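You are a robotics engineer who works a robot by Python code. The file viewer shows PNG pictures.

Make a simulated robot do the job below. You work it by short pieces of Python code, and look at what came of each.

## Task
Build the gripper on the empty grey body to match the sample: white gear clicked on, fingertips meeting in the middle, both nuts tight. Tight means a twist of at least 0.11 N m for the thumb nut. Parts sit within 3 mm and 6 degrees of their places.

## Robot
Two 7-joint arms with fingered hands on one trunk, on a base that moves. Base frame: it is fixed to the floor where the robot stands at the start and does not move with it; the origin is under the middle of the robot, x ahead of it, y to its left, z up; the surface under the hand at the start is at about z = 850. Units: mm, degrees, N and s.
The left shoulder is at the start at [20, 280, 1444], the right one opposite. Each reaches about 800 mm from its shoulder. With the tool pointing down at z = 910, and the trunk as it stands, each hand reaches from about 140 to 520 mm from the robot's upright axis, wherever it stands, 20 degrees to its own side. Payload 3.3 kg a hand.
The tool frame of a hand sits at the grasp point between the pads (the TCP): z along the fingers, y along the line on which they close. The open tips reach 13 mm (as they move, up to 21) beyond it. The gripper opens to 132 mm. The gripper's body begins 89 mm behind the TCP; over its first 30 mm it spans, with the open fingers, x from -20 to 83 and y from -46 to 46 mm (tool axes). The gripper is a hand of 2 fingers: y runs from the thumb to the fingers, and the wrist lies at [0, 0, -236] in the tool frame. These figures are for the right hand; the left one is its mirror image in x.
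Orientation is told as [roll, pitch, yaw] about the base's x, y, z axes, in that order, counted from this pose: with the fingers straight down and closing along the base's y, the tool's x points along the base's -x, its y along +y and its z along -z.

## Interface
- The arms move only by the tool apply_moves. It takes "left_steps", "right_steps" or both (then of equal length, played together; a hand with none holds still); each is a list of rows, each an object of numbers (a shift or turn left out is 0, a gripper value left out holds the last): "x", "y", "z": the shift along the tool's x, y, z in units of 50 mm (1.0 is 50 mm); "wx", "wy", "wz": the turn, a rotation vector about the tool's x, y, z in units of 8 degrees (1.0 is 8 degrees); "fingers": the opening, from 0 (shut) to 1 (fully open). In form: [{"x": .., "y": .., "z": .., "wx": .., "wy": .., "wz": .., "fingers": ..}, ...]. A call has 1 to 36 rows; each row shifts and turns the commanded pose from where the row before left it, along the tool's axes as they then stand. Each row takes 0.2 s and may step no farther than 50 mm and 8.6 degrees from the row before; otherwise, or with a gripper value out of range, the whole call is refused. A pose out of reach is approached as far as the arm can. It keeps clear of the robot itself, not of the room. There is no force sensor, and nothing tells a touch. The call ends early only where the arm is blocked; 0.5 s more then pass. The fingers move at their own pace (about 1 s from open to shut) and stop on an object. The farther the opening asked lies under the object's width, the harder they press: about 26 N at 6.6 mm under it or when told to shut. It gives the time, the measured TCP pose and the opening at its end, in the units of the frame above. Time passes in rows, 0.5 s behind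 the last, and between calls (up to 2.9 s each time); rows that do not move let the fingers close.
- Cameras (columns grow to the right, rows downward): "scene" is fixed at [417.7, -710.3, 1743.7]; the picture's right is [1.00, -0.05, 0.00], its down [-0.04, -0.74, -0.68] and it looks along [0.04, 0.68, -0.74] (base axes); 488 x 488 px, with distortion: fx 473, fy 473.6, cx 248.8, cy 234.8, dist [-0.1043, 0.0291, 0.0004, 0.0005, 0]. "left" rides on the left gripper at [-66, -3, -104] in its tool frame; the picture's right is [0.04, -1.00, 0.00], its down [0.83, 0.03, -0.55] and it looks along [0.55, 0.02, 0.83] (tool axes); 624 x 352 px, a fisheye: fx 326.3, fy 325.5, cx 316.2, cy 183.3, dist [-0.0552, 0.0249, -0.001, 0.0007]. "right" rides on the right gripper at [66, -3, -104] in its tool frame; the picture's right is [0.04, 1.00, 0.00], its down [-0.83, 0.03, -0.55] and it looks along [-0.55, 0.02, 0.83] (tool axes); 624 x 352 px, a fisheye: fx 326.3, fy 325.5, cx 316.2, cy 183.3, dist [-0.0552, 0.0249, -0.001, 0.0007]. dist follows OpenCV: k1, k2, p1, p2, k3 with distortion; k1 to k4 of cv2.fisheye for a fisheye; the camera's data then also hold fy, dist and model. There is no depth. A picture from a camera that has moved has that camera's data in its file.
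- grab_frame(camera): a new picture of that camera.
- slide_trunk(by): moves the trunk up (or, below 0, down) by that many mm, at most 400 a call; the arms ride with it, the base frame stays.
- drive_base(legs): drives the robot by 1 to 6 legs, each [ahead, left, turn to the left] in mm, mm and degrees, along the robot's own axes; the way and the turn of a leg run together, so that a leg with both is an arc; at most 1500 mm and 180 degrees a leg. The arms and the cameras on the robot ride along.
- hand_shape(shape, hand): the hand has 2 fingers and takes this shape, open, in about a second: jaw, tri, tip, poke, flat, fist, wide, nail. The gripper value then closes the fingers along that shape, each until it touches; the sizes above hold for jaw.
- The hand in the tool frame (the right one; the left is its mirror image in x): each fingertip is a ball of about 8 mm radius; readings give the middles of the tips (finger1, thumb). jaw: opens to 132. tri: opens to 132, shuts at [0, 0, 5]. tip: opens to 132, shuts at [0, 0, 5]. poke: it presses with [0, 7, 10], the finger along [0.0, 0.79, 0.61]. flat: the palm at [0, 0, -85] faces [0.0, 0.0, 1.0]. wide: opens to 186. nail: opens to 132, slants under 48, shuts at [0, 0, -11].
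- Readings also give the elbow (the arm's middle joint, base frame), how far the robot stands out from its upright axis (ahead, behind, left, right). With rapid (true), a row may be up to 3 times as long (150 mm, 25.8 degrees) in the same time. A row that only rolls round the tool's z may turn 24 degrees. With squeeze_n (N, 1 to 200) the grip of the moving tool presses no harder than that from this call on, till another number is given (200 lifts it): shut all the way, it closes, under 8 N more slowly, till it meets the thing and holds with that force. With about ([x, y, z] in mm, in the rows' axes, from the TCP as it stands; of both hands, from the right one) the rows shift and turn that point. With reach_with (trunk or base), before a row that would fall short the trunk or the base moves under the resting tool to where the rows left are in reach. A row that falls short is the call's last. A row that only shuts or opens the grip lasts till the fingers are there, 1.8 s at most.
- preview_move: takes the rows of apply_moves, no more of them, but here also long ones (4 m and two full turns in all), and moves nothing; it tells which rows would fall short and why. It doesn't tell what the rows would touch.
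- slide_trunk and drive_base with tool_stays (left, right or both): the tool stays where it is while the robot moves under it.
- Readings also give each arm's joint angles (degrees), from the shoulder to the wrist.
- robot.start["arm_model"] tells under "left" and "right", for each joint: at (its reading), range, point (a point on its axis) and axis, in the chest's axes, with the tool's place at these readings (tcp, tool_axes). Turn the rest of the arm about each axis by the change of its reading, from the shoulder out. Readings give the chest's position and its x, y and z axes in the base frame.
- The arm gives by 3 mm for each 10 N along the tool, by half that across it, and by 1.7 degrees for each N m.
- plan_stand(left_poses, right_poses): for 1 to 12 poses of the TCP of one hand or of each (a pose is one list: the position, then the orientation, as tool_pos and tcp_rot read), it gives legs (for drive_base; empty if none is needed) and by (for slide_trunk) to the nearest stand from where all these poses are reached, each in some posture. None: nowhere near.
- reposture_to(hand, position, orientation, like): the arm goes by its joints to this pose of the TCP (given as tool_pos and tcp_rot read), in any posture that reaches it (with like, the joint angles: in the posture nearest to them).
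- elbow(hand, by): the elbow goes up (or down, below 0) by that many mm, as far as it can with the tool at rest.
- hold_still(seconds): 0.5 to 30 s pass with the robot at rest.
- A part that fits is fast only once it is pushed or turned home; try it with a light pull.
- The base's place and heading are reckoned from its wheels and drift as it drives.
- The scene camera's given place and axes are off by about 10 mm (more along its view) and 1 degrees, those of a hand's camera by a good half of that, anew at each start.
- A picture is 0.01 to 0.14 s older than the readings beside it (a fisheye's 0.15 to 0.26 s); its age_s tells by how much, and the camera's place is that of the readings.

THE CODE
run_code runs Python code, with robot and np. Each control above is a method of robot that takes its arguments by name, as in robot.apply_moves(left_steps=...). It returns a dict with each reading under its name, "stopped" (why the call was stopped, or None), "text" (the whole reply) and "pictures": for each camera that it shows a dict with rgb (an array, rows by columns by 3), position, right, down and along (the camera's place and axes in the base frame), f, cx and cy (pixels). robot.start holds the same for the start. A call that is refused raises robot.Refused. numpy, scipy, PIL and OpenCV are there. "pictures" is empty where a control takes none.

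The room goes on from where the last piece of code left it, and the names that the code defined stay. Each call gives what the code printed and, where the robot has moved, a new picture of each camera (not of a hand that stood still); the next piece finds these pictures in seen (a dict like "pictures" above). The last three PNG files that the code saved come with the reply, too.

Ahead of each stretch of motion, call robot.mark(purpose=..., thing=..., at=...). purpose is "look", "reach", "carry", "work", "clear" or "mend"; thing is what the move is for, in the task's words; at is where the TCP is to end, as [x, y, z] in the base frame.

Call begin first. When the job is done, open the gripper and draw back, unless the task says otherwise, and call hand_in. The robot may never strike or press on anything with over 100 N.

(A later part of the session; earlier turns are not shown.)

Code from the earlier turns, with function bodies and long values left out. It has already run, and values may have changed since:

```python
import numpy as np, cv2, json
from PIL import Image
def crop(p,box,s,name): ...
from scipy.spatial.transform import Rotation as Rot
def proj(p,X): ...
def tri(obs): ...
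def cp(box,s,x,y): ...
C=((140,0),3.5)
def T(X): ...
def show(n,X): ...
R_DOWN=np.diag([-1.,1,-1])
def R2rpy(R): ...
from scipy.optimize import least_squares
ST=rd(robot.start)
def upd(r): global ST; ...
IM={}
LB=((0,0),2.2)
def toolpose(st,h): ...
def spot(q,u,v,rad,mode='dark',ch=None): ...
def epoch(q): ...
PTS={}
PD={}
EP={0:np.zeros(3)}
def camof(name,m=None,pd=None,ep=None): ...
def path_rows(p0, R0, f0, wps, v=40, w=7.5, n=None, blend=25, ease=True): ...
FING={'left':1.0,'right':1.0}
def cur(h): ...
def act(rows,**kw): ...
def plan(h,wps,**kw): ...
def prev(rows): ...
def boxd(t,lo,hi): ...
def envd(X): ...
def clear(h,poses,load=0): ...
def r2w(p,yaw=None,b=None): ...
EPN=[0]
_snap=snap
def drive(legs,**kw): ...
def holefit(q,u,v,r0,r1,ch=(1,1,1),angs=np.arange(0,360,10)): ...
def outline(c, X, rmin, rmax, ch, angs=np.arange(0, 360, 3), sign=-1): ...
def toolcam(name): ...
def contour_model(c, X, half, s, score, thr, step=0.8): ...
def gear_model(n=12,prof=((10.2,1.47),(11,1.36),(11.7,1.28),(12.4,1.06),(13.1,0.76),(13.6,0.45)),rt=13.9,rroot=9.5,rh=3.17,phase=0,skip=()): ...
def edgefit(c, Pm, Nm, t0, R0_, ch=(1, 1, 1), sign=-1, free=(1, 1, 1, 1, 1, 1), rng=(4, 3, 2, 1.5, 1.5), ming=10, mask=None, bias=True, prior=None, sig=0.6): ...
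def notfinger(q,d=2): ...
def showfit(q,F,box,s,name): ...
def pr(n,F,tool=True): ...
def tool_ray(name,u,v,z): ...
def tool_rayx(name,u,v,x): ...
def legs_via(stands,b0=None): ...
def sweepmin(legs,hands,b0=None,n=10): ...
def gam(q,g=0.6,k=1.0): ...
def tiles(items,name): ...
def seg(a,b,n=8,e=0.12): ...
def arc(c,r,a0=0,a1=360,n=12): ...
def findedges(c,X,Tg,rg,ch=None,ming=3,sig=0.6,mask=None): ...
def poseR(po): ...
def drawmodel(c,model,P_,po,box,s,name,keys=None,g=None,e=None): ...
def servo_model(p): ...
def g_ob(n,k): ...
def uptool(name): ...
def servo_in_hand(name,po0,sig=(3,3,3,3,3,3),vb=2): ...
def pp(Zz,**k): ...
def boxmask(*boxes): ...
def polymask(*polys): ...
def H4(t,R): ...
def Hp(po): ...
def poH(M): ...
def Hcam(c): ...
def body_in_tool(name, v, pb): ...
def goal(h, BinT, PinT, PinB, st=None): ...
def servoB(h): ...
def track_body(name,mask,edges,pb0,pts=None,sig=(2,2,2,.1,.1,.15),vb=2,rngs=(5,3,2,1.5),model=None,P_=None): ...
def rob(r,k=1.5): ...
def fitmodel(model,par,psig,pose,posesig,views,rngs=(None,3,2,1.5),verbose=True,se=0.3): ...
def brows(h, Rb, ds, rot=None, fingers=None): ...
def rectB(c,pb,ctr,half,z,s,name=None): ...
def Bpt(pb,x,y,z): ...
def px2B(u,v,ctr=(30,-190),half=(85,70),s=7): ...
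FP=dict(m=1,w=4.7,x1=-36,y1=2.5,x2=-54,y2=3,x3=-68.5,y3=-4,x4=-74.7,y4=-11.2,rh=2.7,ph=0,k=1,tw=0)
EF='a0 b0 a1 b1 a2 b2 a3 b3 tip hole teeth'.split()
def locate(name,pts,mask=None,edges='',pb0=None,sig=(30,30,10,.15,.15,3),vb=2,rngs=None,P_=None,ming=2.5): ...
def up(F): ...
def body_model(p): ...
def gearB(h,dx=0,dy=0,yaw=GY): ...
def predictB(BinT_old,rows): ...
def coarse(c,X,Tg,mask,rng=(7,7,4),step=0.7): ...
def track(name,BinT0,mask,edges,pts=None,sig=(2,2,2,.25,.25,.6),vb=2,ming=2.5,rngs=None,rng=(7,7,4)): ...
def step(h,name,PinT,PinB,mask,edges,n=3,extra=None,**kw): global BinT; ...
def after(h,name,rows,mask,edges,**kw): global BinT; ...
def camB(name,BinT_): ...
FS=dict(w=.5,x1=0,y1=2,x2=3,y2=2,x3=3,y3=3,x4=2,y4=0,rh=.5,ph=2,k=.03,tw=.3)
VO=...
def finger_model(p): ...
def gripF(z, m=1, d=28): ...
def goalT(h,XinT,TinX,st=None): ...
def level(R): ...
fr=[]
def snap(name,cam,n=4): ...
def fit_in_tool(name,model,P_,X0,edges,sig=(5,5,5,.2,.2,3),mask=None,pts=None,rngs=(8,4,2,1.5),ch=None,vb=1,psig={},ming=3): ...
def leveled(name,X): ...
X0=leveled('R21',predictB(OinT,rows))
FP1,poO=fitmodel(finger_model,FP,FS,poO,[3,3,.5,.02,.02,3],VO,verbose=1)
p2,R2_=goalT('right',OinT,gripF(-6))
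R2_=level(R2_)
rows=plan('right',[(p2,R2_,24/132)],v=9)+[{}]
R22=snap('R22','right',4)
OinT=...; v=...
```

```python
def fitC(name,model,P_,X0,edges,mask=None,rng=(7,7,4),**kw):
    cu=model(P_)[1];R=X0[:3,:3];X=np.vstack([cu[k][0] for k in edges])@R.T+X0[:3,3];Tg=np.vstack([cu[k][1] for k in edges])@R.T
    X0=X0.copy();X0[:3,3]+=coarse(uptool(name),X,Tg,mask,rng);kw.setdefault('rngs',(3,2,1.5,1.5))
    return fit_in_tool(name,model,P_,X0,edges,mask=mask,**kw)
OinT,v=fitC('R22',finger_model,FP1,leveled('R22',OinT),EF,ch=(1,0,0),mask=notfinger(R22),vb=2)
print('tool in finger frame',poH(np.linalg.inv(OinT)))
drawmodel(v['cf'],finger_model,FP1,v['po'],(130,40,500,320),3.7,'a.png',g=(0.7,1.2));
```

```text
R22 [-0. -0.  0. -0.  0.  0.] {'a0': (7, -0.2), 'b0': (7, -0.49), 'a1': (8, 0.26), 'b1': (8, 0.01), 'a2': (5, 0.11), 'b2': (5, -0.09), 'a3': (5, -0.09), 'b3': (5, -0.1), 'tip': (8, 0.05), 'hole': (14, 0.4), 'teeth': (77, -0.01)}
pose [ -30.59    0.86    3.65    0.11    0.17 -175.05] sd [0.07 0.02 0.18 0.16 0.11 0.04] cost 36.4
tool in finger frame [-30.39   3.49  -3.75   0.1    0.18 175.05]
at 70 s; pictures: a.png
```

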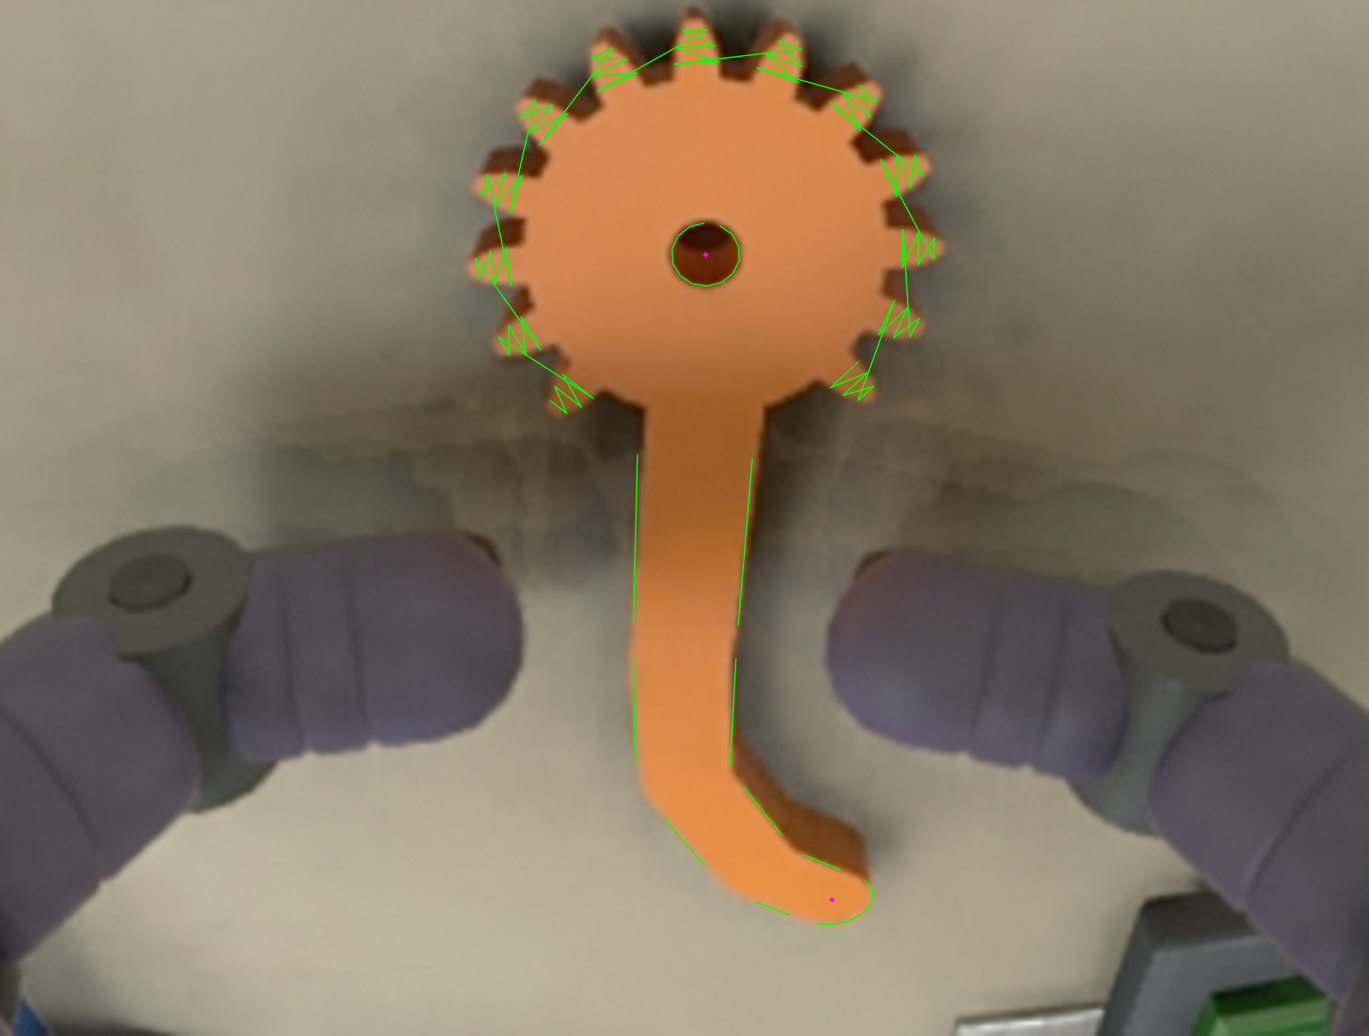

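```python
p2,R2_=goalT('right',OinT,gripF(-11.3,d=27.5));R2_=level(R2_)
rows=plan('right',[(p2,R2_,None)],n=3)+[{'fingers':0.0}]
r=act({'right':rows},squeeze_n=5)
R23=snap('R23','right',4)
OinT,v=fitC('R23',finger_model,FP1,leveled('R23',predictB(OinT,rows)),EF,ch=(1,0,0),mask=notfinger(R23),sig=(5,5,5,3,3,5))
print('tool in finger frame',poH(np.linalg.inv(OinT)))
drawmodel(v['cf'],finger_model,FP1,v['po'],(130,40,500,320),3.7,'a.png',g=(0.7,1.2));
```

```text
t 72.5 stopped None base [-17.7, 112.7, 66.6] chest [-11.4, 119.8, 1268.1]
right [326.4, 448.8, 847.3] [0.1, 0.1, -164.7] w 5.9 tips [[0.6, 9.4, -11.4], [0.1, -14.6, -12.7]] q [92.6, 8.9, -127.6, 72.5, -54.6, 12.2, -61.6] el [386.5, 284.4, 1261.6]
pose [ -26.43   -2.41   11.78   -1.02   -0.04 -174.43] sd [0.09 0.02 0.19 0.2  0.11 0.04] cost 34.9
tool in finger frame [-26.55   0.38 -11.75  -1.01  -0.14 174.43]
at 73 s; pictures: scene, right, a.png
```

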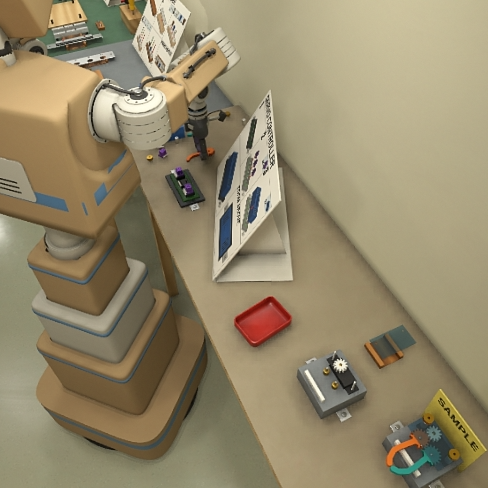

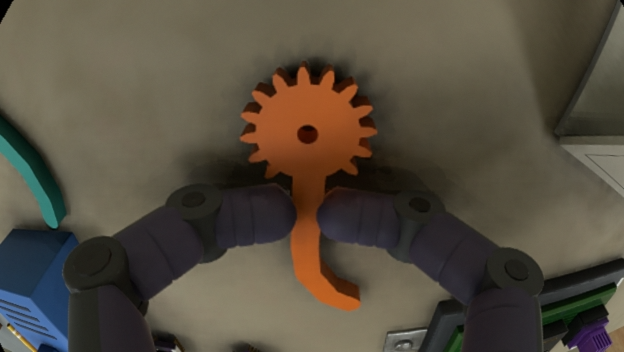

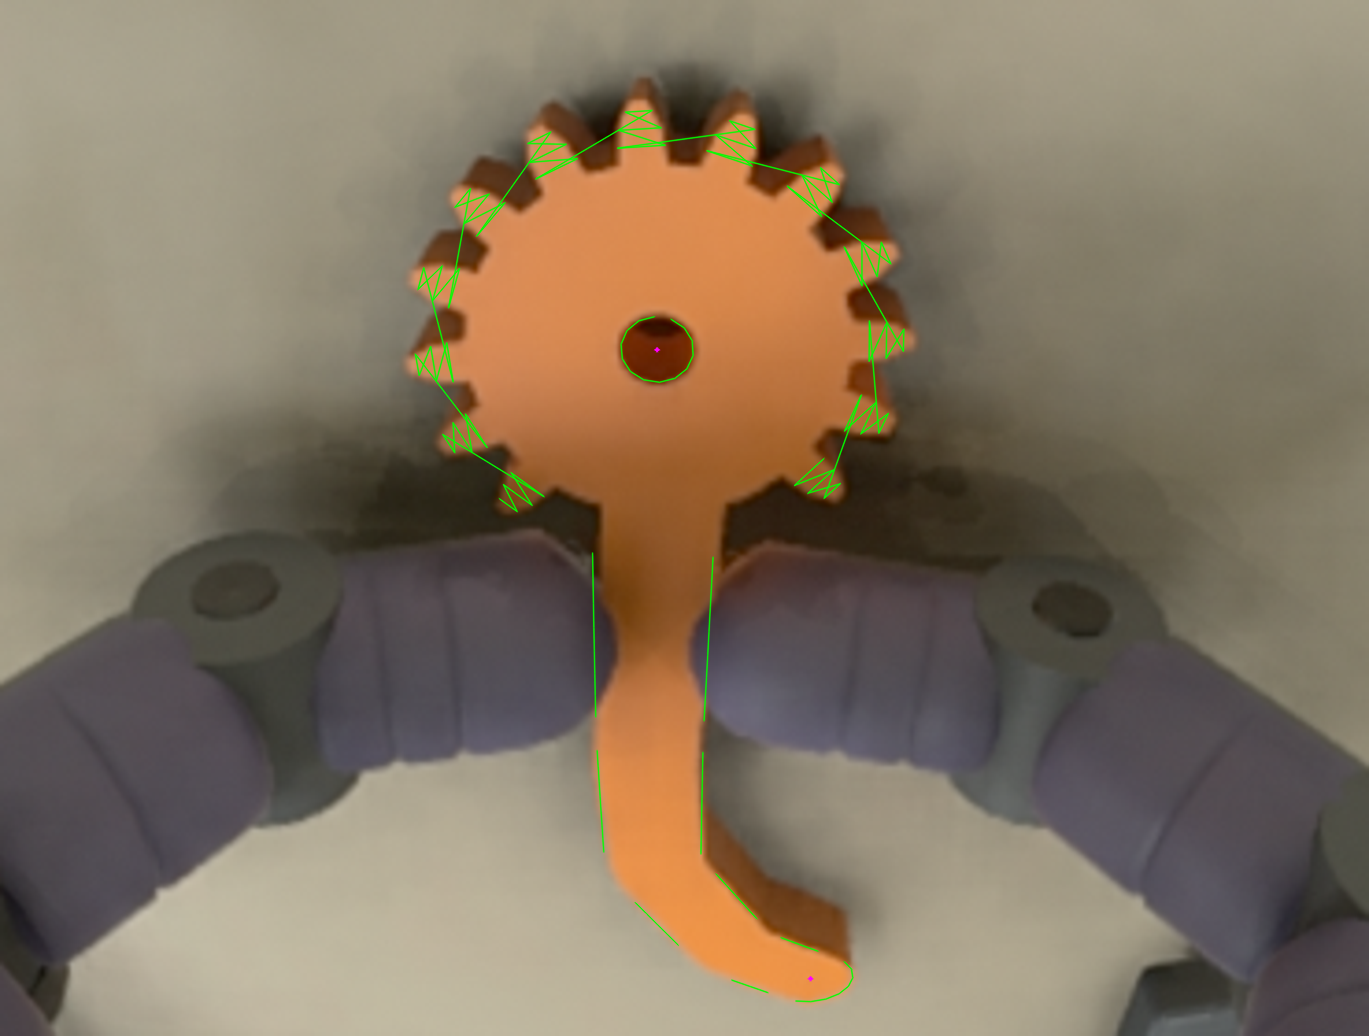

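```python
robot.mark(purpose='carry',thing='orange finger',at=[326,449,880])
r=act({'right':[{'z':-0.12},{'z':-0.16},{'z':-0.16},{'z':-0.16}]})
R24=snap('R24','right',4)
OinT,v=fitC('R24',finger_model,FP1,OinT,EF,ch=(1,0,0),mask=notfinger(R24),sig=(5,5,5,5,5,5),rng=(3,3,3))
drawmodel(v['cf'],finger_model,FP1,v['po'],(130,40,500,320),3.7,'a.png',g=(0.7,1.2));
```

```text
t 73.7 stopped None base [-17.7, 112.7, 66.6] chest [-11.4, 119.6, 1268.1]
right [327.2, 447.6, 877.4] [0.1, 0.1, -164.7] w 5.1 tips [[0.6, 9.4, -11.4], [0.1, -14.6, -12.7]] q [96.8, 10.5, -125.7, 76.9, -57.4, 13.1, -60.1] el [391.9, 276.0, 1280.8]
pose [ -26.35   -2.31   11.42   -0.16    0.2  -174.18] sd [0.09 0.02 0.19 0.21 0.12 0.04] cost 35.6
at 74 s; pictures: scene, right, a.png
```

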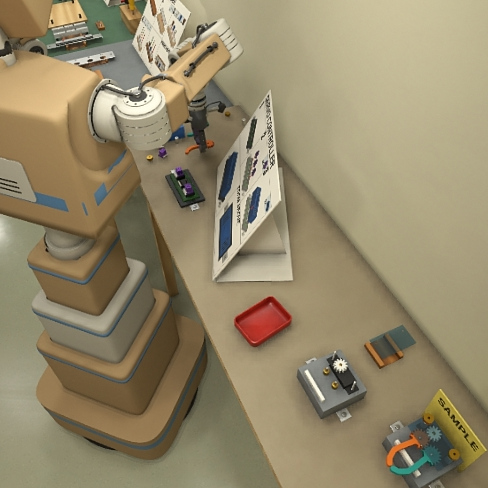

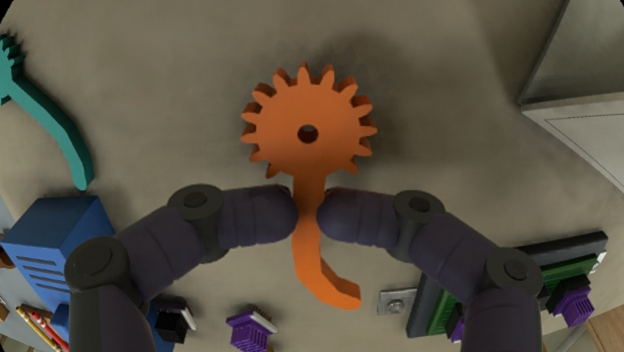

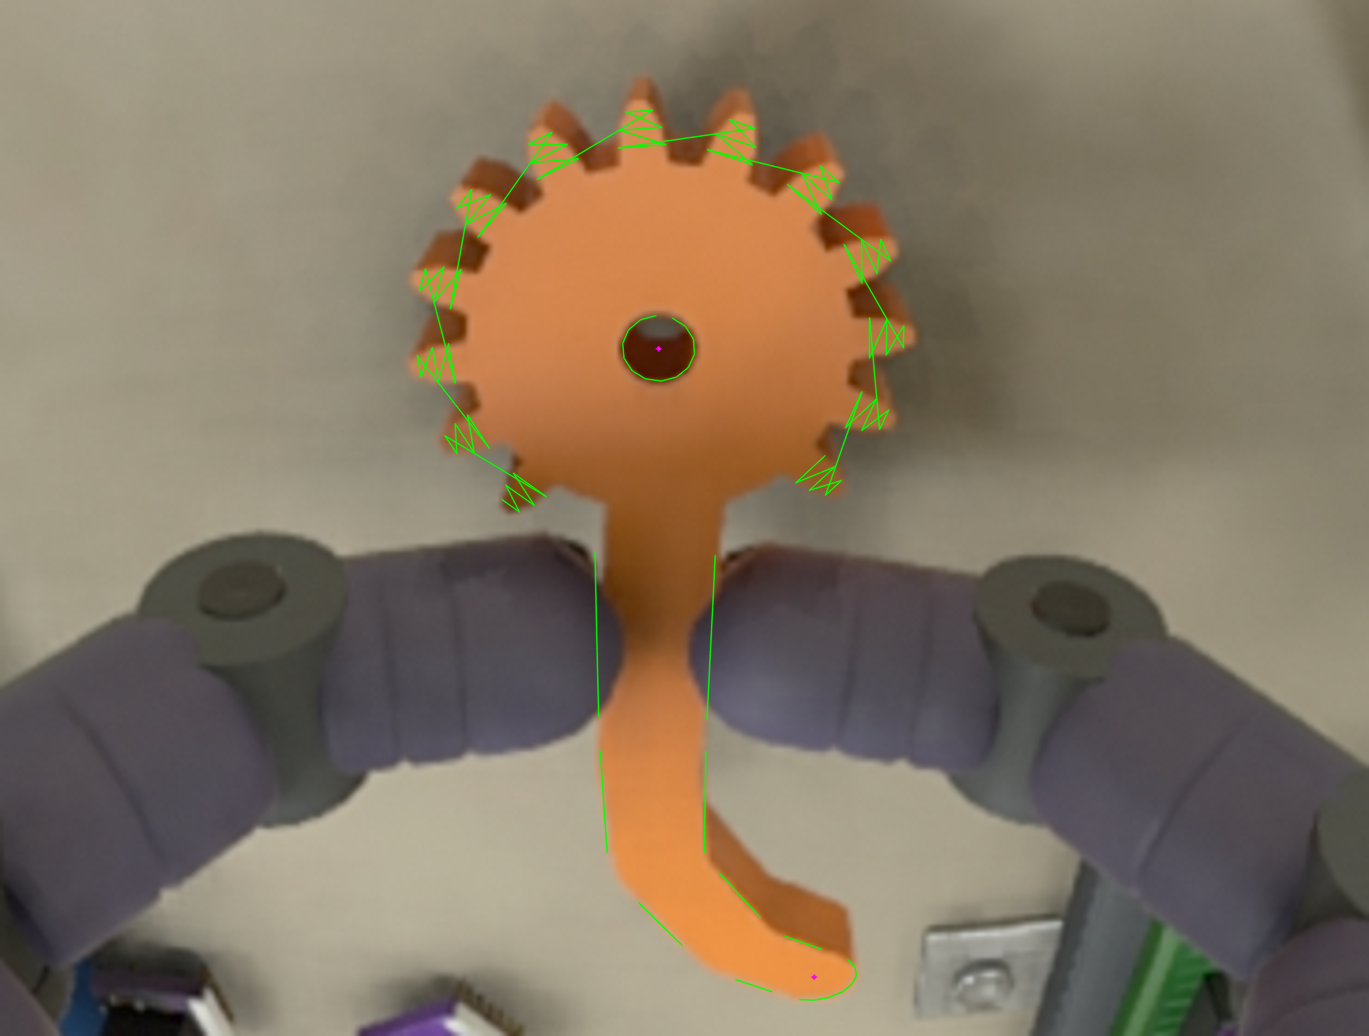

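```python
OinH=OinT.copy()
c20f=VO[2]['cf'];cR3=camof('R3');cL0=camof('L0')
BOX={}
for n,obs in [('top far-right',[(cL0,*cp(*C,418,360)),(cR3,*cp(*LB,536,593)),(c20f,*cp(*LB,67,345))]),('top far-left',[(cL0,*cp(*C,296,425)),(cR3,*cp(*LB,617,642)),(c20f,*cp(*LB,37,402))]),
  ('top near-right',[(cL0,*cp(*C,574,632)),(cR3,*cp(*LB,733,447))]),('top near-left',[(cL0,*cp(*C,458,683)),(cR3,*cp(*LB,815,520))]),('bot far-right',[(cL0,*cp(*C,438,335)),(c20f,*cp(*LB,118,303))])]:
    X,r_=tri(obs);BOX[n]=X;show(n,X);print(r_)
FT=dict(FP1);FT.update(m=-1,ph=0)
VT=[dict(name='L0',c=camof('L0'),edges='a0 b0 a1 b1 a2 b2 a3 b3 tip'.split(),pts={'hole':g_ob('L0','teal')},ch=(-1,1,0),sp=.2),
    dict(name='L2',c=camof('L2'),edges='a0 b0 hole teeth'.split(),ch=(-1,1,0.5))]
_,poT=fitmodel(finger_model,FT,{},[*PTS['teal'][:2],858.5,0,0,58.6],[3,3,.5,.02,.02,3],VT,verbose=1)
G=Hp(poT)@gripF(0,-1,27.5);print(G[:3,3],poH(G))
for s in(1,-1):
    for y in(20,42,55,65): show('y%d'%(s*y),(G@[0,s*y,0,1])[:3])
show('sp1',PTS['sp1']);show('sp2',PTS['sp2']);show('nut2',PTS['nut2']);show('nut1',PTS['nut1'])
```

```text
top far-right [265.56 552.63 889.91] T [448.89 417.63 889.91]
[array([-0.3,  0.6]), array([-0.3, -0.8]), array([-0.5, -0.3])]
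top far-left [244.88 601.49 890.54] T [447.47 470.67 890.54]
[array([-0.1,  0.1]), array([-0.1, -0.3]), array([-0.2,  0. ])]
top near-right [146.55 504.49 889.5 ] T [320.52 416.24 889.5 ]
[array([-0.4,  0.4]), array([-0.7, -0.6])]
top near-left [126.27 553.51 892.73] T [319.53 469.28 892.73]
[array([-0.1,  0.2]), array([-0.3, -0.2])]
bot far-right [264.33 550.28 852.4 ] T [446.89 415.9  852.4 ]
[array([ 0. , -0.7]), array([0.1, 1. ])]
pose [324.27 613.96 858.95   0.    -0.    59.67] sd [0.8  0.86 0.47 0.02 0.02 0.15] cost 36.2
[312.41 589.04 858.95] [312.41 589.04 858.95   0.    -0.    64.57]
y20 [294.35 597.63 858.95] T [492.11 449.02 858.95]
y42 [274.48 607.08 858.95] T [477.06 465.07 858.95]
y55 [262.74 612.66 858.95] T [468.17 474.55 858.95]
y65 [253.71 616.95 858.96] T [461.33 481.85 858.96]
y-20 [330.47 580.45 858.95] T [519.48 419.85 858.95]
y-42 [350.34 571.   858.95] T [534.53 403.8  858.95]
y-55 [362.08 565.42 858.95] T [543.42 394.32 858.95]
y-65 [371.11 561.12 858.95] T [550.26 387.03 858.95]
sp1 [241.16 523.59 871.17] T [415.58 399.49 871.17]
sp2 [458.31 609.18 870.23] T [648.98 399.95 870.23]
nut2 [405.35 664.82 862.11] T [619.98 471.09 862.11]
nut1 [163.04 440.76 863.89] T [312.62 350.88 863.89]
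at 74 s; pictures: none, as the robot has not moved
```

```python
_envd=envd
def envd(X):
    d=_envd(X);d['bluebox']=boxd(T(X),(319,416,850),(450,471,891));return d
pcR,RcR=r2w((262,-185,975),150)
p,R=cur('right')
rowsR,poses=path_rows(p,R,0,[(p+[-10,-15,55],None,None),(pcR,RcR,None)],v=36);print(len(rowsR),clear('right',poses,1))
legs=legs_via([(40,130,0)]);print(np.round(legs),sweepmin(legs,{'left':(*cur('left'),0),'right':(pcR,RcR,1)}))
if prev({'right':rowsR}):
    robot.mark(purpose='carry',thing='orange finger',at=[float(x) for x in pcR])
    r=act({'right':rowsR})
    robot.mark(purpose='reach',thing='teal finger',at=[312,589,847])
    r=drive(legs)
    r=upd(robot.hand_shape(shape='nail',hand='left'));FING['left']=1.0
    L13=snap('L13','left',4);crop(L13,(0,0,624,352),2.2,'a.png')
```

```text
8 {'poster': 40, 'wall': 118, 'bluebox': 66}
[[ 22.  12. -45.]] {'left': 114, 'right': 52}
every row is in reach
right fingertips at the last pose, as now bent (base frame): [[261.0, 273.0, 986.0], [248.0, 291.0, 987.0]]
t 76.4 stopped None base [-17.7, 112.7, 66.6] chest [-12.5, 118.6, 1263.6]
right [254.9, 280.6, 976.2] [0.0, 0.1, -143.4] w 5.0 tips [[0.6, 9.4, -11.4], [0.1, -14.6, -12.7]] q [114.1, 21.7, -113.1, 137.0, -64.9, 4.9, -37.8] el [428.4, 230.4, 1364.9]
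t 78.9 stopped None base [-9.0, 136.9, 22.2] chest [-0.9, 138.7, 1264.7]
left [166.7, 394.6, 997.1] [-0.1, 0.3, 127.5] w 38.2 tips [[-0.3, 28.3, 5.2], [-0.6, -28.4, 5.2]] q [119.4, 20.5, -112.2, 137.5, -62.8, 9.7, 39.5] el [109.1, 572.2, 1391.2]
right [301.4, 64.8, 976.3] [0.0, 0.1, 171.9] w 5.0 tips [[0.6, 9.4, -11.4], [0.1, -14.6, -12.7]] q [114.1, 21.7, -113.0, 137.0, -64.9, 4.9, -37.7] el [390.4, -89.8, 1365.0]
at 80 s; pictures: scene, right, left, a.png
```

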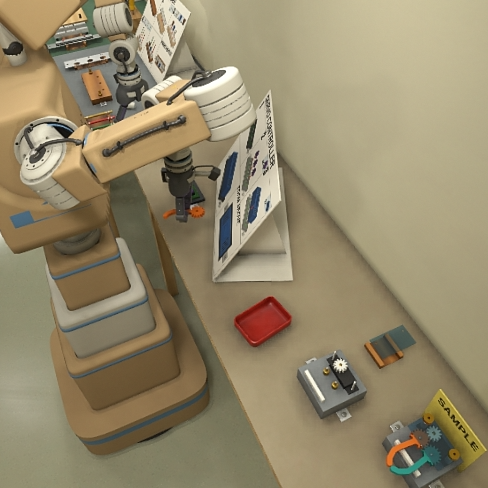

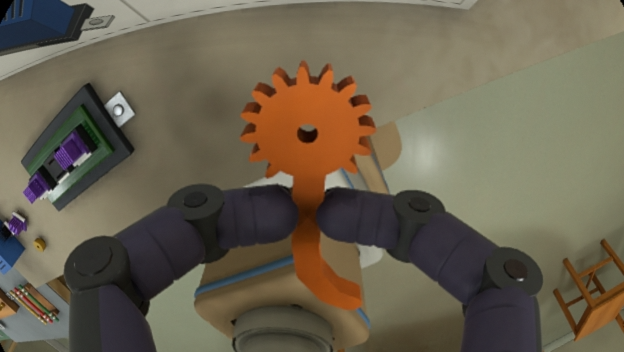

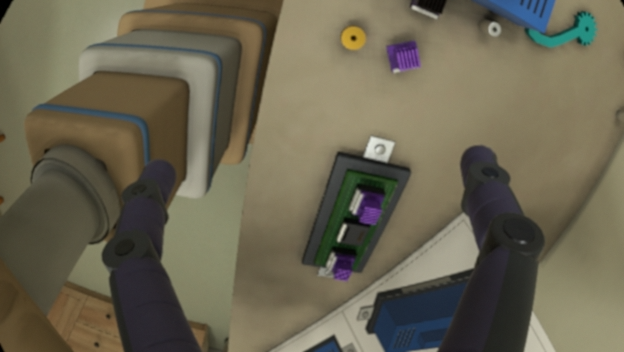

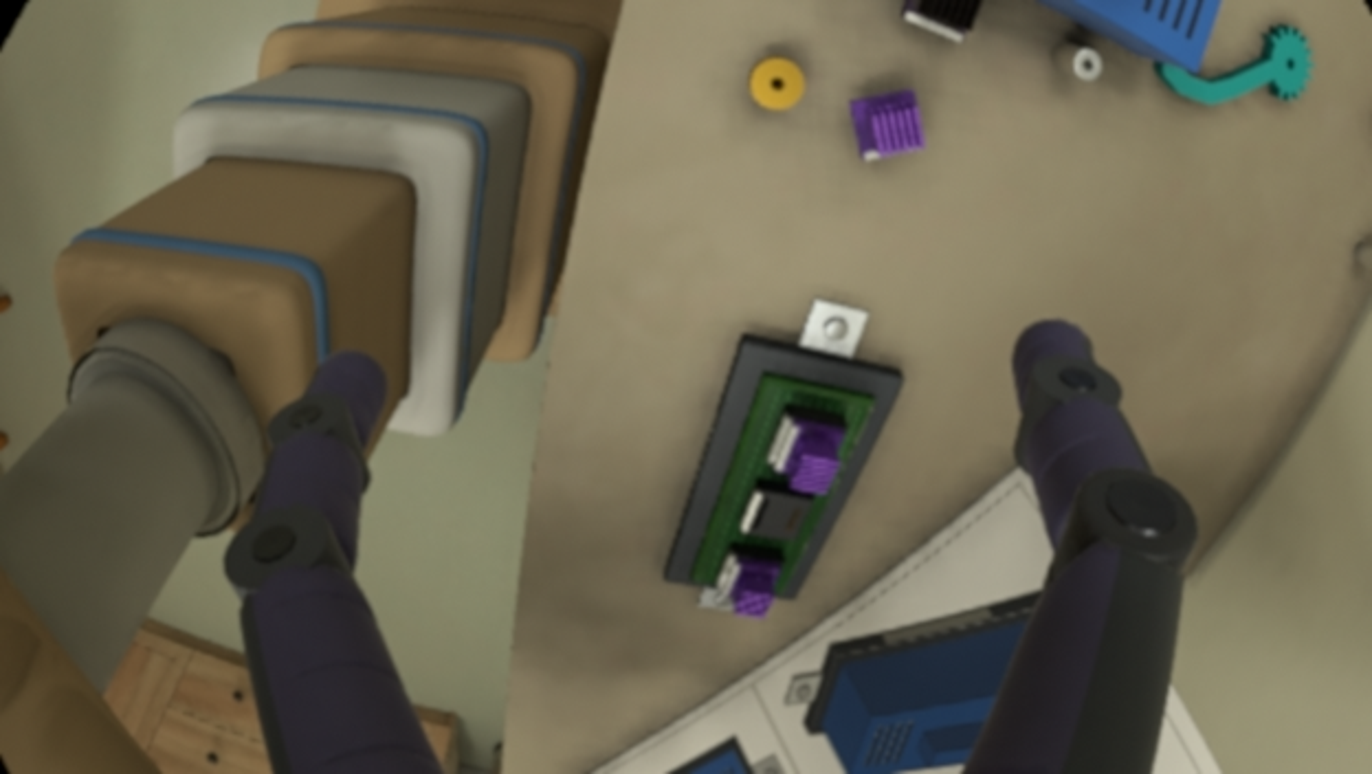

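```python
def reloc(name,obs):
    e=epoch(IM[name])
    def f(x): return np.r_[(proj(camof(name,ep=x[:3],pd=np.r_[0,0,x[3],0,0,0]),[PTS[k] for k in obs])-np.array(list(obs.values()))).ravel()/0.4,x[2]/2,x[3]/1.0]
    s=least_squares(f,np.zeros(4));EP[e]=s.x[:3];PD[name]=np.r_[0,0,s.x[3],0,0,0];print('drift',s.x,'res',s.fun*0.4)
reloc('L13',{'nut1':spot(L13,*cp(*LB,777,84),4.5,ch=[1,0,0]),'sp1':spot(L13,*cp(*LB,1087,65),3.5),'teal':spot(L13,*cp(*LB,1290,64),3,ch=[0,1,0])})
def inTool(name,X):
    p,R=camof(name)['tool'];return np.linalg.inv(H4(p,R@R_DOWN))@X
TinT=inTool('L13',Hp(poT))
p2,R2_=goalT('left',TinT,gripF(24,-1,26.5));R2_=level(R2_);print(p2,R2rpy(R2_))
rows,poses=path_rows(*cur('left'),1.0,[(p2+[-5,-8,60],R2_,24/132),(p2,R2_,24/132)],v=42,w=8.3);rows+=[{}];print(len(rows),clear('left',poses))
if prev({'left':rows}):
    r=act({'left':rows},squeeze_n=12)
    L14=snap('L14','left',4)
    TinT,v=fitC('L14',finger_model,FT,leveled('L14',predictB(TinT,rows)),EF,ch=(-1,1,0.5),mask=notfinger(L14))
    print('tool in finger frame',poH(np.linalg.inv(TinT)))
    drawmodel(v['cf'],finger_model,FT,v['po'],(100,0,530,330),3.2,'a.png',g=(0.7,1.2));
```

```text
drift [-1.04 -1.47  0.99  0.37] res [-0.08  0.04  0.1  -0.04  0.01  0.01  0.2   0.15]
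[321.65 586.01 882.05] [ 0.    0.   63.58]
12 {'wall': 89, 'bluebox': 26}
every row is in reach
left fingertips at the last pose, as now bent (base frame): [[255.0, 619.0, 877.0], [387.0, 553.0, 878.0]]
t 82.8 stopped None base [-9.0, 137.0, 22.3] chest [-1.5, 138.9, 1264.0]
left [319.7, 588.2, 882.8] [0.2, 0.0, 63.8] w 24.9 tips [[0.6, 16.8, -13.2], [0.4, -21.4, -13.3]] q [97.4, 22.4, -128.0, 69.2, -58.4, 17.6, -88.8] el [129.4, 593.0, 1279.8]
pose [ 26.72  -2.13 -24.14  -0.26  -0.08  -4.96] sd [0.11 0.03 0.33 0.18 0.16 0.05] cost 33.2
tool in finger frame [-26.77  -0.3   24.18   0.27   0.05   4.96]
at 83 s; pictures: scene, left, a.png
```

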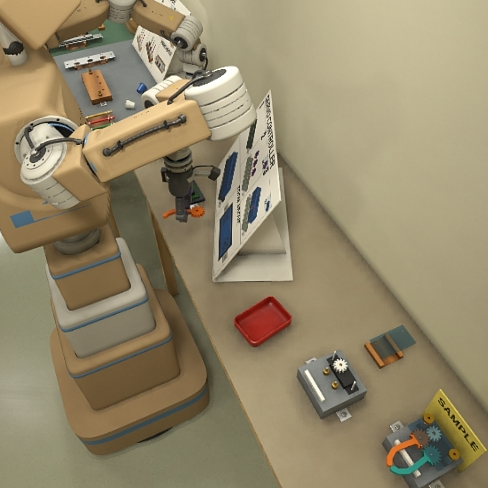

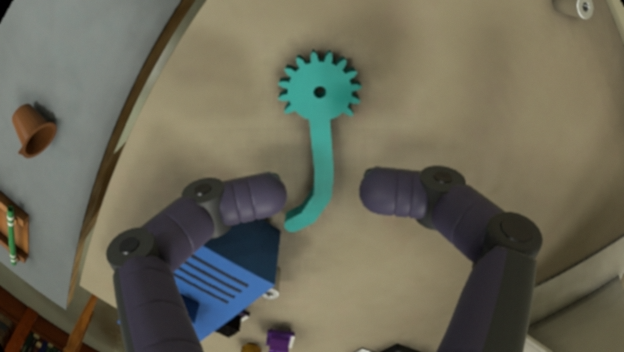

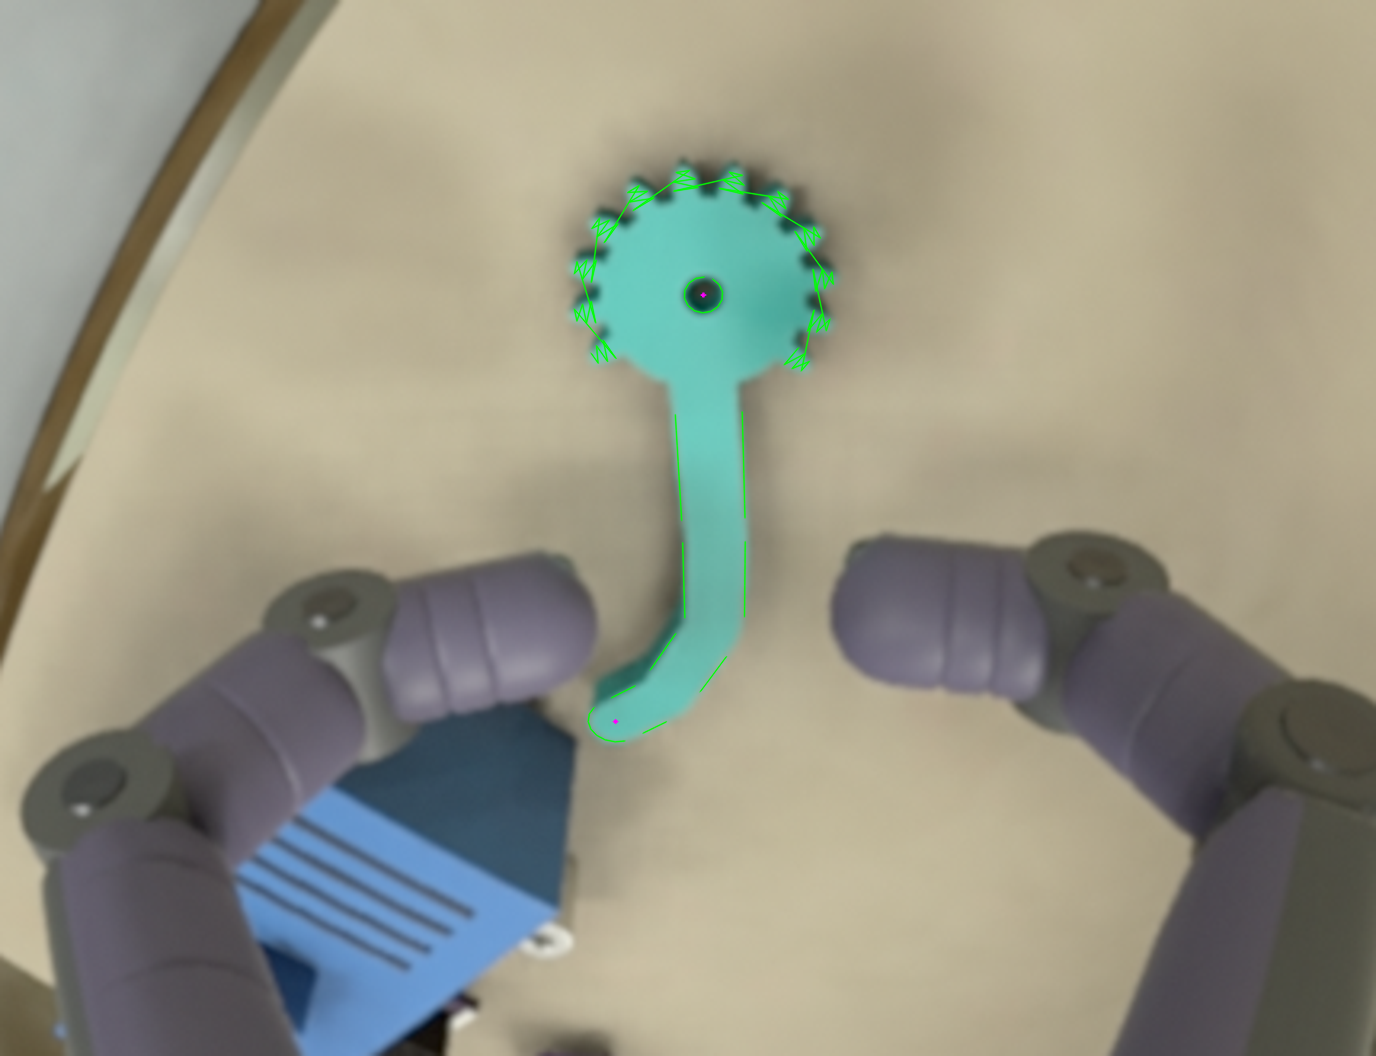

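```python
def gripF2(z,m,d,dy): return gripF(z,m,d)@H4([0,dy,0],np.eye(3))
p2,R2_=goalT('left',TinT,gripF2(-8,-1,26,1.8));R2_=level(R2_)
rows=plan('left',[(p2,R2_,None)],v=11)+[{}]
r=act({'left':rows})
L15=snap('L15','left',4)
TinT,v=fitC('L15',finger_model,FT,leveled('L15',predictB(TinT,rows)),EF,ch=(-1,1,0.5),mask=notfinger(L15))
print('tool in finger frame',poH(np.linalg.inv(TinT)))
drawmodel(v['cf'],finger_model,FT,v['po'],(100,0,530,330),3.2,'a.png',g=(0.7,1.2));
```

```text
t 84.2 stopped None base [-9.0, 136.9, 22.3] chest [-1.0, 139.6, 1255.8]
left [321.5, 587.9, 850.0] [-0.1, 0.0, 63.6] w 22.5 tips [[-0.1, 20.0, -11.1], [-0.2, -20.9, -11.2]] q [92.7, 21.7, -125.8, 65.2, -58.0, 15.5, -91.1] el [134.2, 591.2, 1246.8]
pose [26.6  -0.16  7.31  0.   -0.11 -5.08] sd [0.11 0.02 0.25 0.16 0.13 0.04] cost 28.7
tool in finger frame [-26.52  -2.2   -7.26   0.     0.11   5.08]
at 84 s; pictures: scene, left, a.png
```

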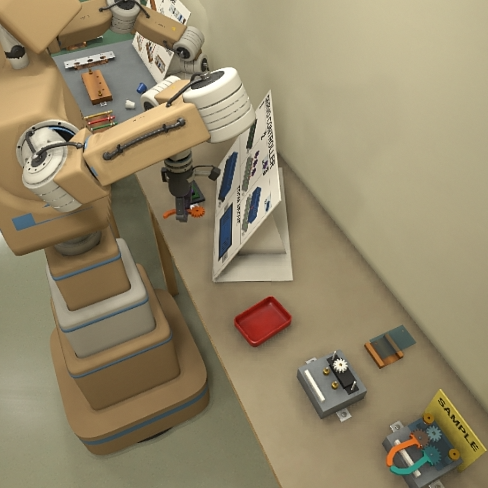

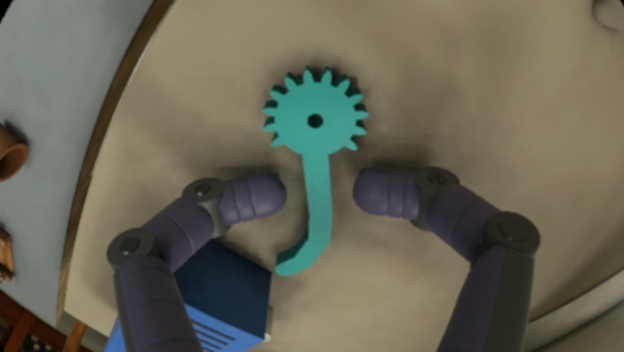

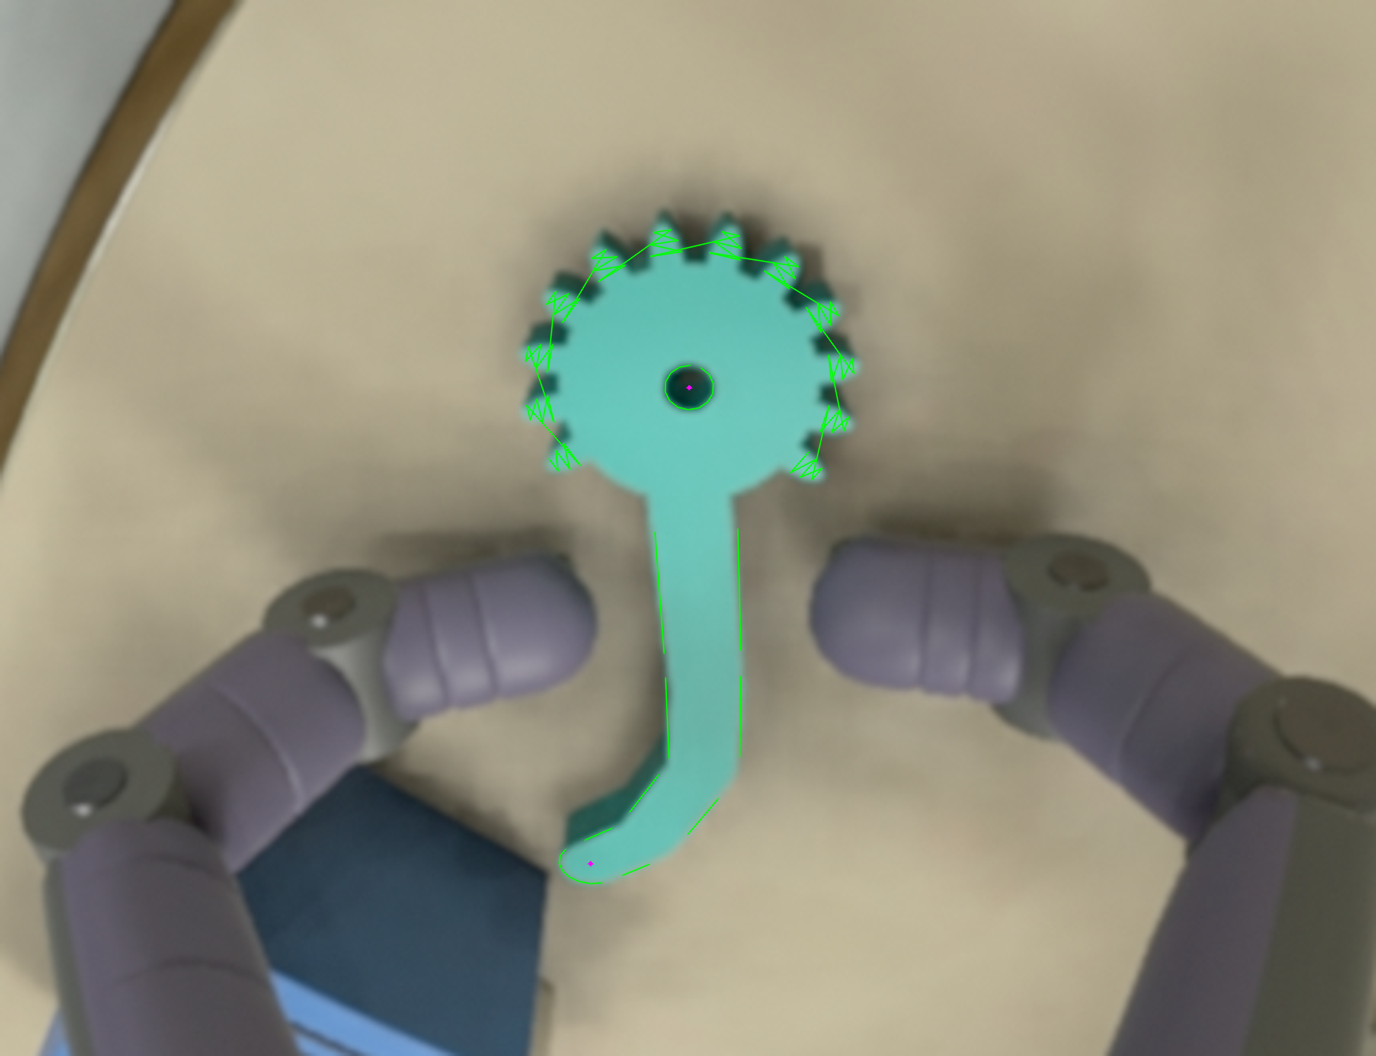

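```python
rows=[{'z':0.04},{'z':0.04},{'z':0.024},{'fingers':0.0}]
r=act({'left':rows},squeeze_n=5)
L16=snap('L16','left',4)
TinT,v=fitC('L16',finger_model,FT,leveled('L16',predictB(TinT,rows)),EF,ch=(-1,1,0.5),mask=notfinger(L16),sig=(5,5,5,3,3,5))
print('tool in finger frame',poH(np.linalg.inv(TinT)))
if ST['left_grip_width']<11:
    robot.mark(purpose='carry',thing='teal finger',at=[321,588,880])
    r=act({'left':[{'z':-0.12},{'z':-0.16},{'z':-0.16},{'z':-0.16}]})
    L17=snap('L17','left',4)
    TinT,v=fitC('L17',finger_model,FT,TinT,EF,ch=(-1,1,0.5),mask=notfinger(L17),sig=(5,5,5,5,5,5),rng=(3,3,3))
drawmodel(v['cf'],finger_model,FT,v['po'],(100,0,530,330),3.2,'a.png',g=(0.7,1.2));
```

```text
t 85.6 stopped None base [-9.0, 136.9, 22.3] chest [-1.2, 139.2, 1255.9]
left [321.6, 587.9, 846.4] [-0.2, -0.1, 63.6] w 12.6 tips [[-0.3, 12.0, -11.4], [-0.5, -12.8, -11.4]] q [92.3, 21.7, -125.8, 65.0, -57.6, 15.2, -91.1] el [133.0, 588.9, 1247.6]
pose [27.06 -0.39 12.11 -0.21 -0.04 -5.06] sd [0.12 0.02 0.29 0.26 0.16 0.05] cost 35.7
tool in finger frame [-27.    -1.96 -12.1    0.22   0.02   5.06]
at 86 s; pictures: scene, left, a.png
```

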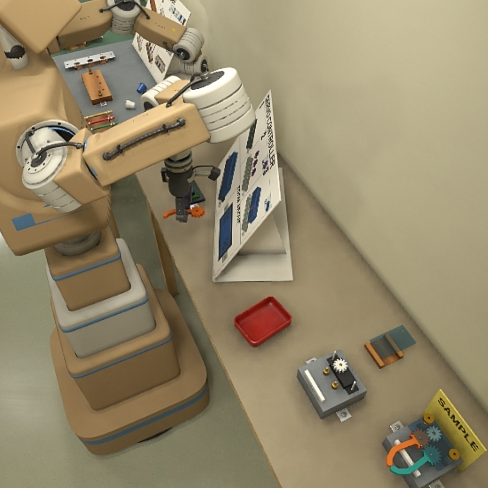

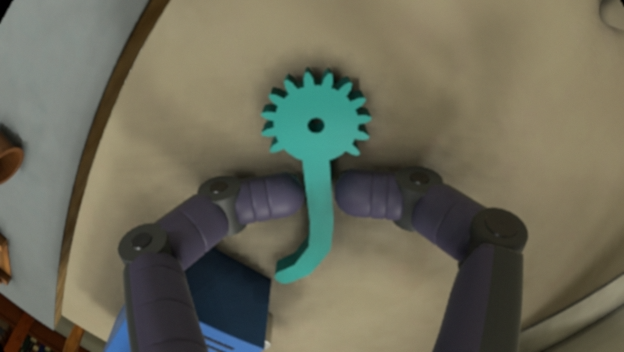

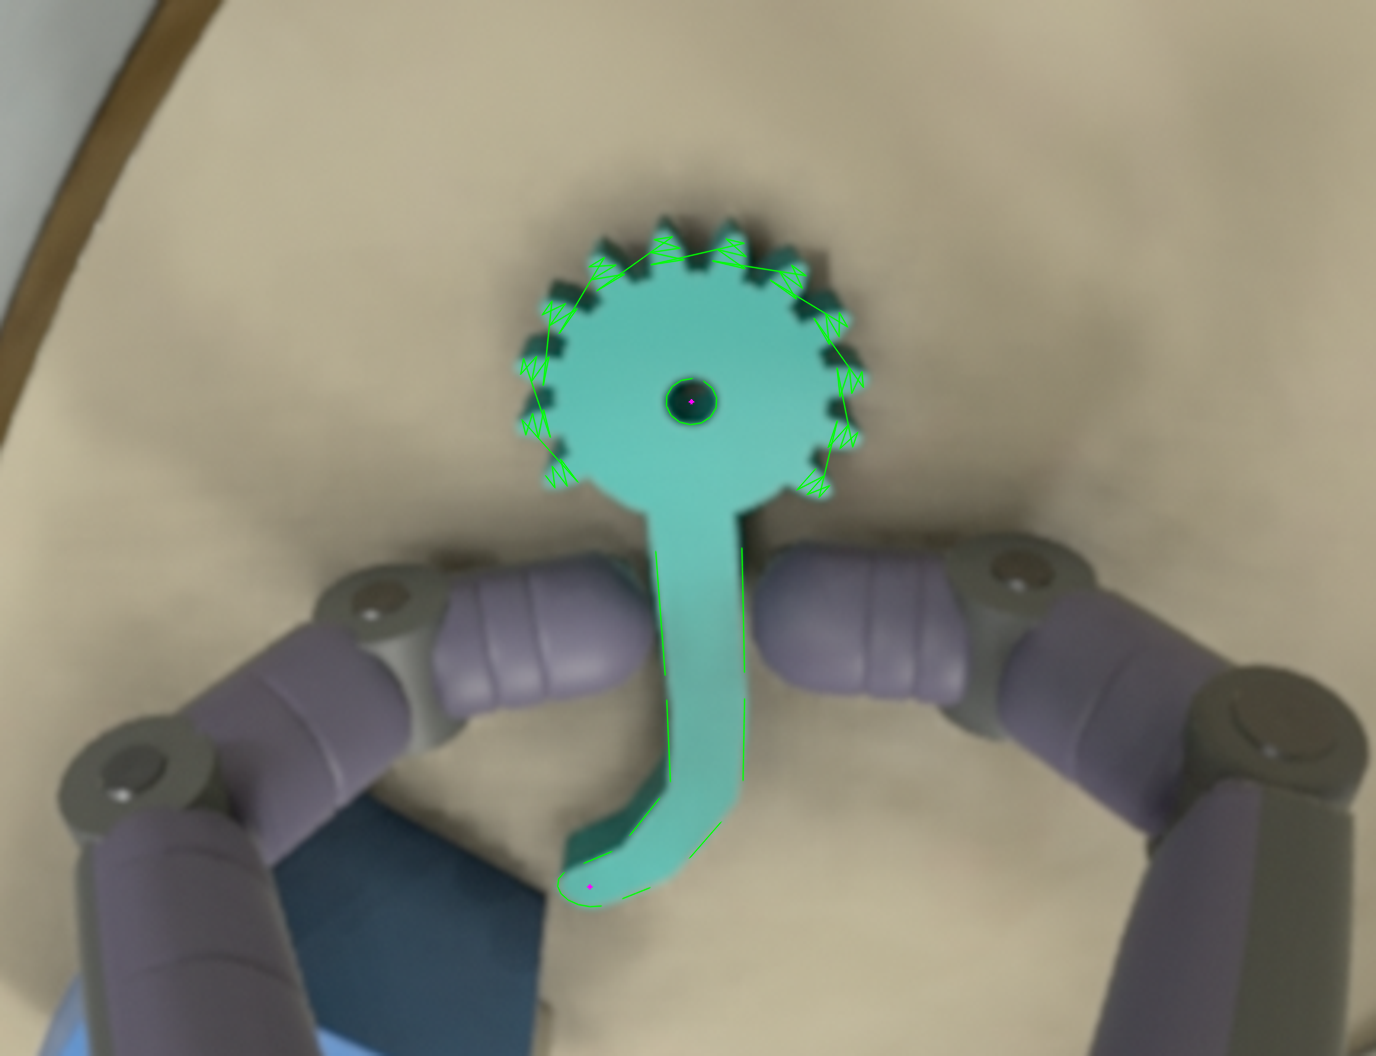

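```python
r=act({'left':[{'fingers':0.0},{},{}]},squeeze_n=7)
L16=snap('L16','left',4)
TinT,v=fitC('L16',finger_model,FT,TinT,EF,ch=(-1,1,0.5),mask=notfinger(L16),sig=(5,5,5,3,3,5),rng=(3,3,3))
print('tool in finger frame',poH(np.linalg.inv(TinT)))
if ST['left_grip_width']<9.5:
    robot.mark(purpose='carry',thing='teal finger',at=[321,588,880])
    r=act({'left':[{'z':-0.12},{'z':-0.16},{'z':-0.16},{'z':-0.16}]})
    L17=snap('L17','left',4)
    TinT,v=fitC('L17',finger_model,FT,TinT,EF,ch=(-1,1,0.5),mask=notfinger(L17),sig=(5,5,5,5,5,5),rng=(3,3,3))
drawmodel(v['cf'],finger_model,FT,v['po'],(100,0,530,330),3.2,'a.png',g=(0.7,1.2));
```

```text
t 86.5 stopped None base [-9.0, 137.0, 22.3] chest [-1.1, 139.4, 1255.8]
left [321.6, 587.1, 846.3] [-0.1, -0.1, 63.6] w 7.2 tips [[-0.1, 9.0, -11.5], [-0.6, -11.6, -12.5]] q [92.2, 21.6, -125.8, 65.0, -57.5, 15.2, -91.1] el [133.7, 592.9, 1247.3]
pose [27.11 -1.86 13.01 -0.55 -0.01 -5.97] sd [0.12 0.02 0.28 0.25 0.16 0.05] cost 23.3
tool in finger frame [-27.16  -0.85 -13.02   0.55  -0.05   5.97]
t 87.6 stopped None base [-9.0, 136.9, 22.3] chest [-1.1, 139.6, 1255.8]
left [321.5, 587.5, 877.3] [-0.2, -0.1, 63.6] w 7.0 tips [[-0.1, 9.0, -11.5], [-0.6, -11.6, -12.5]] q [96.4, 23.1, -124.7, 68.6, -60.7, 16.0, -90.4] el [130.0, 593.8, 1269.8]
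pose [26.89 -1.8  12.3  -0.76  0.32 -6.17] sd [0.13 0.02 0.29 0.25 0.16 0.05] cost 26.1
at 88 s; pictures: scene, left, a.png
```

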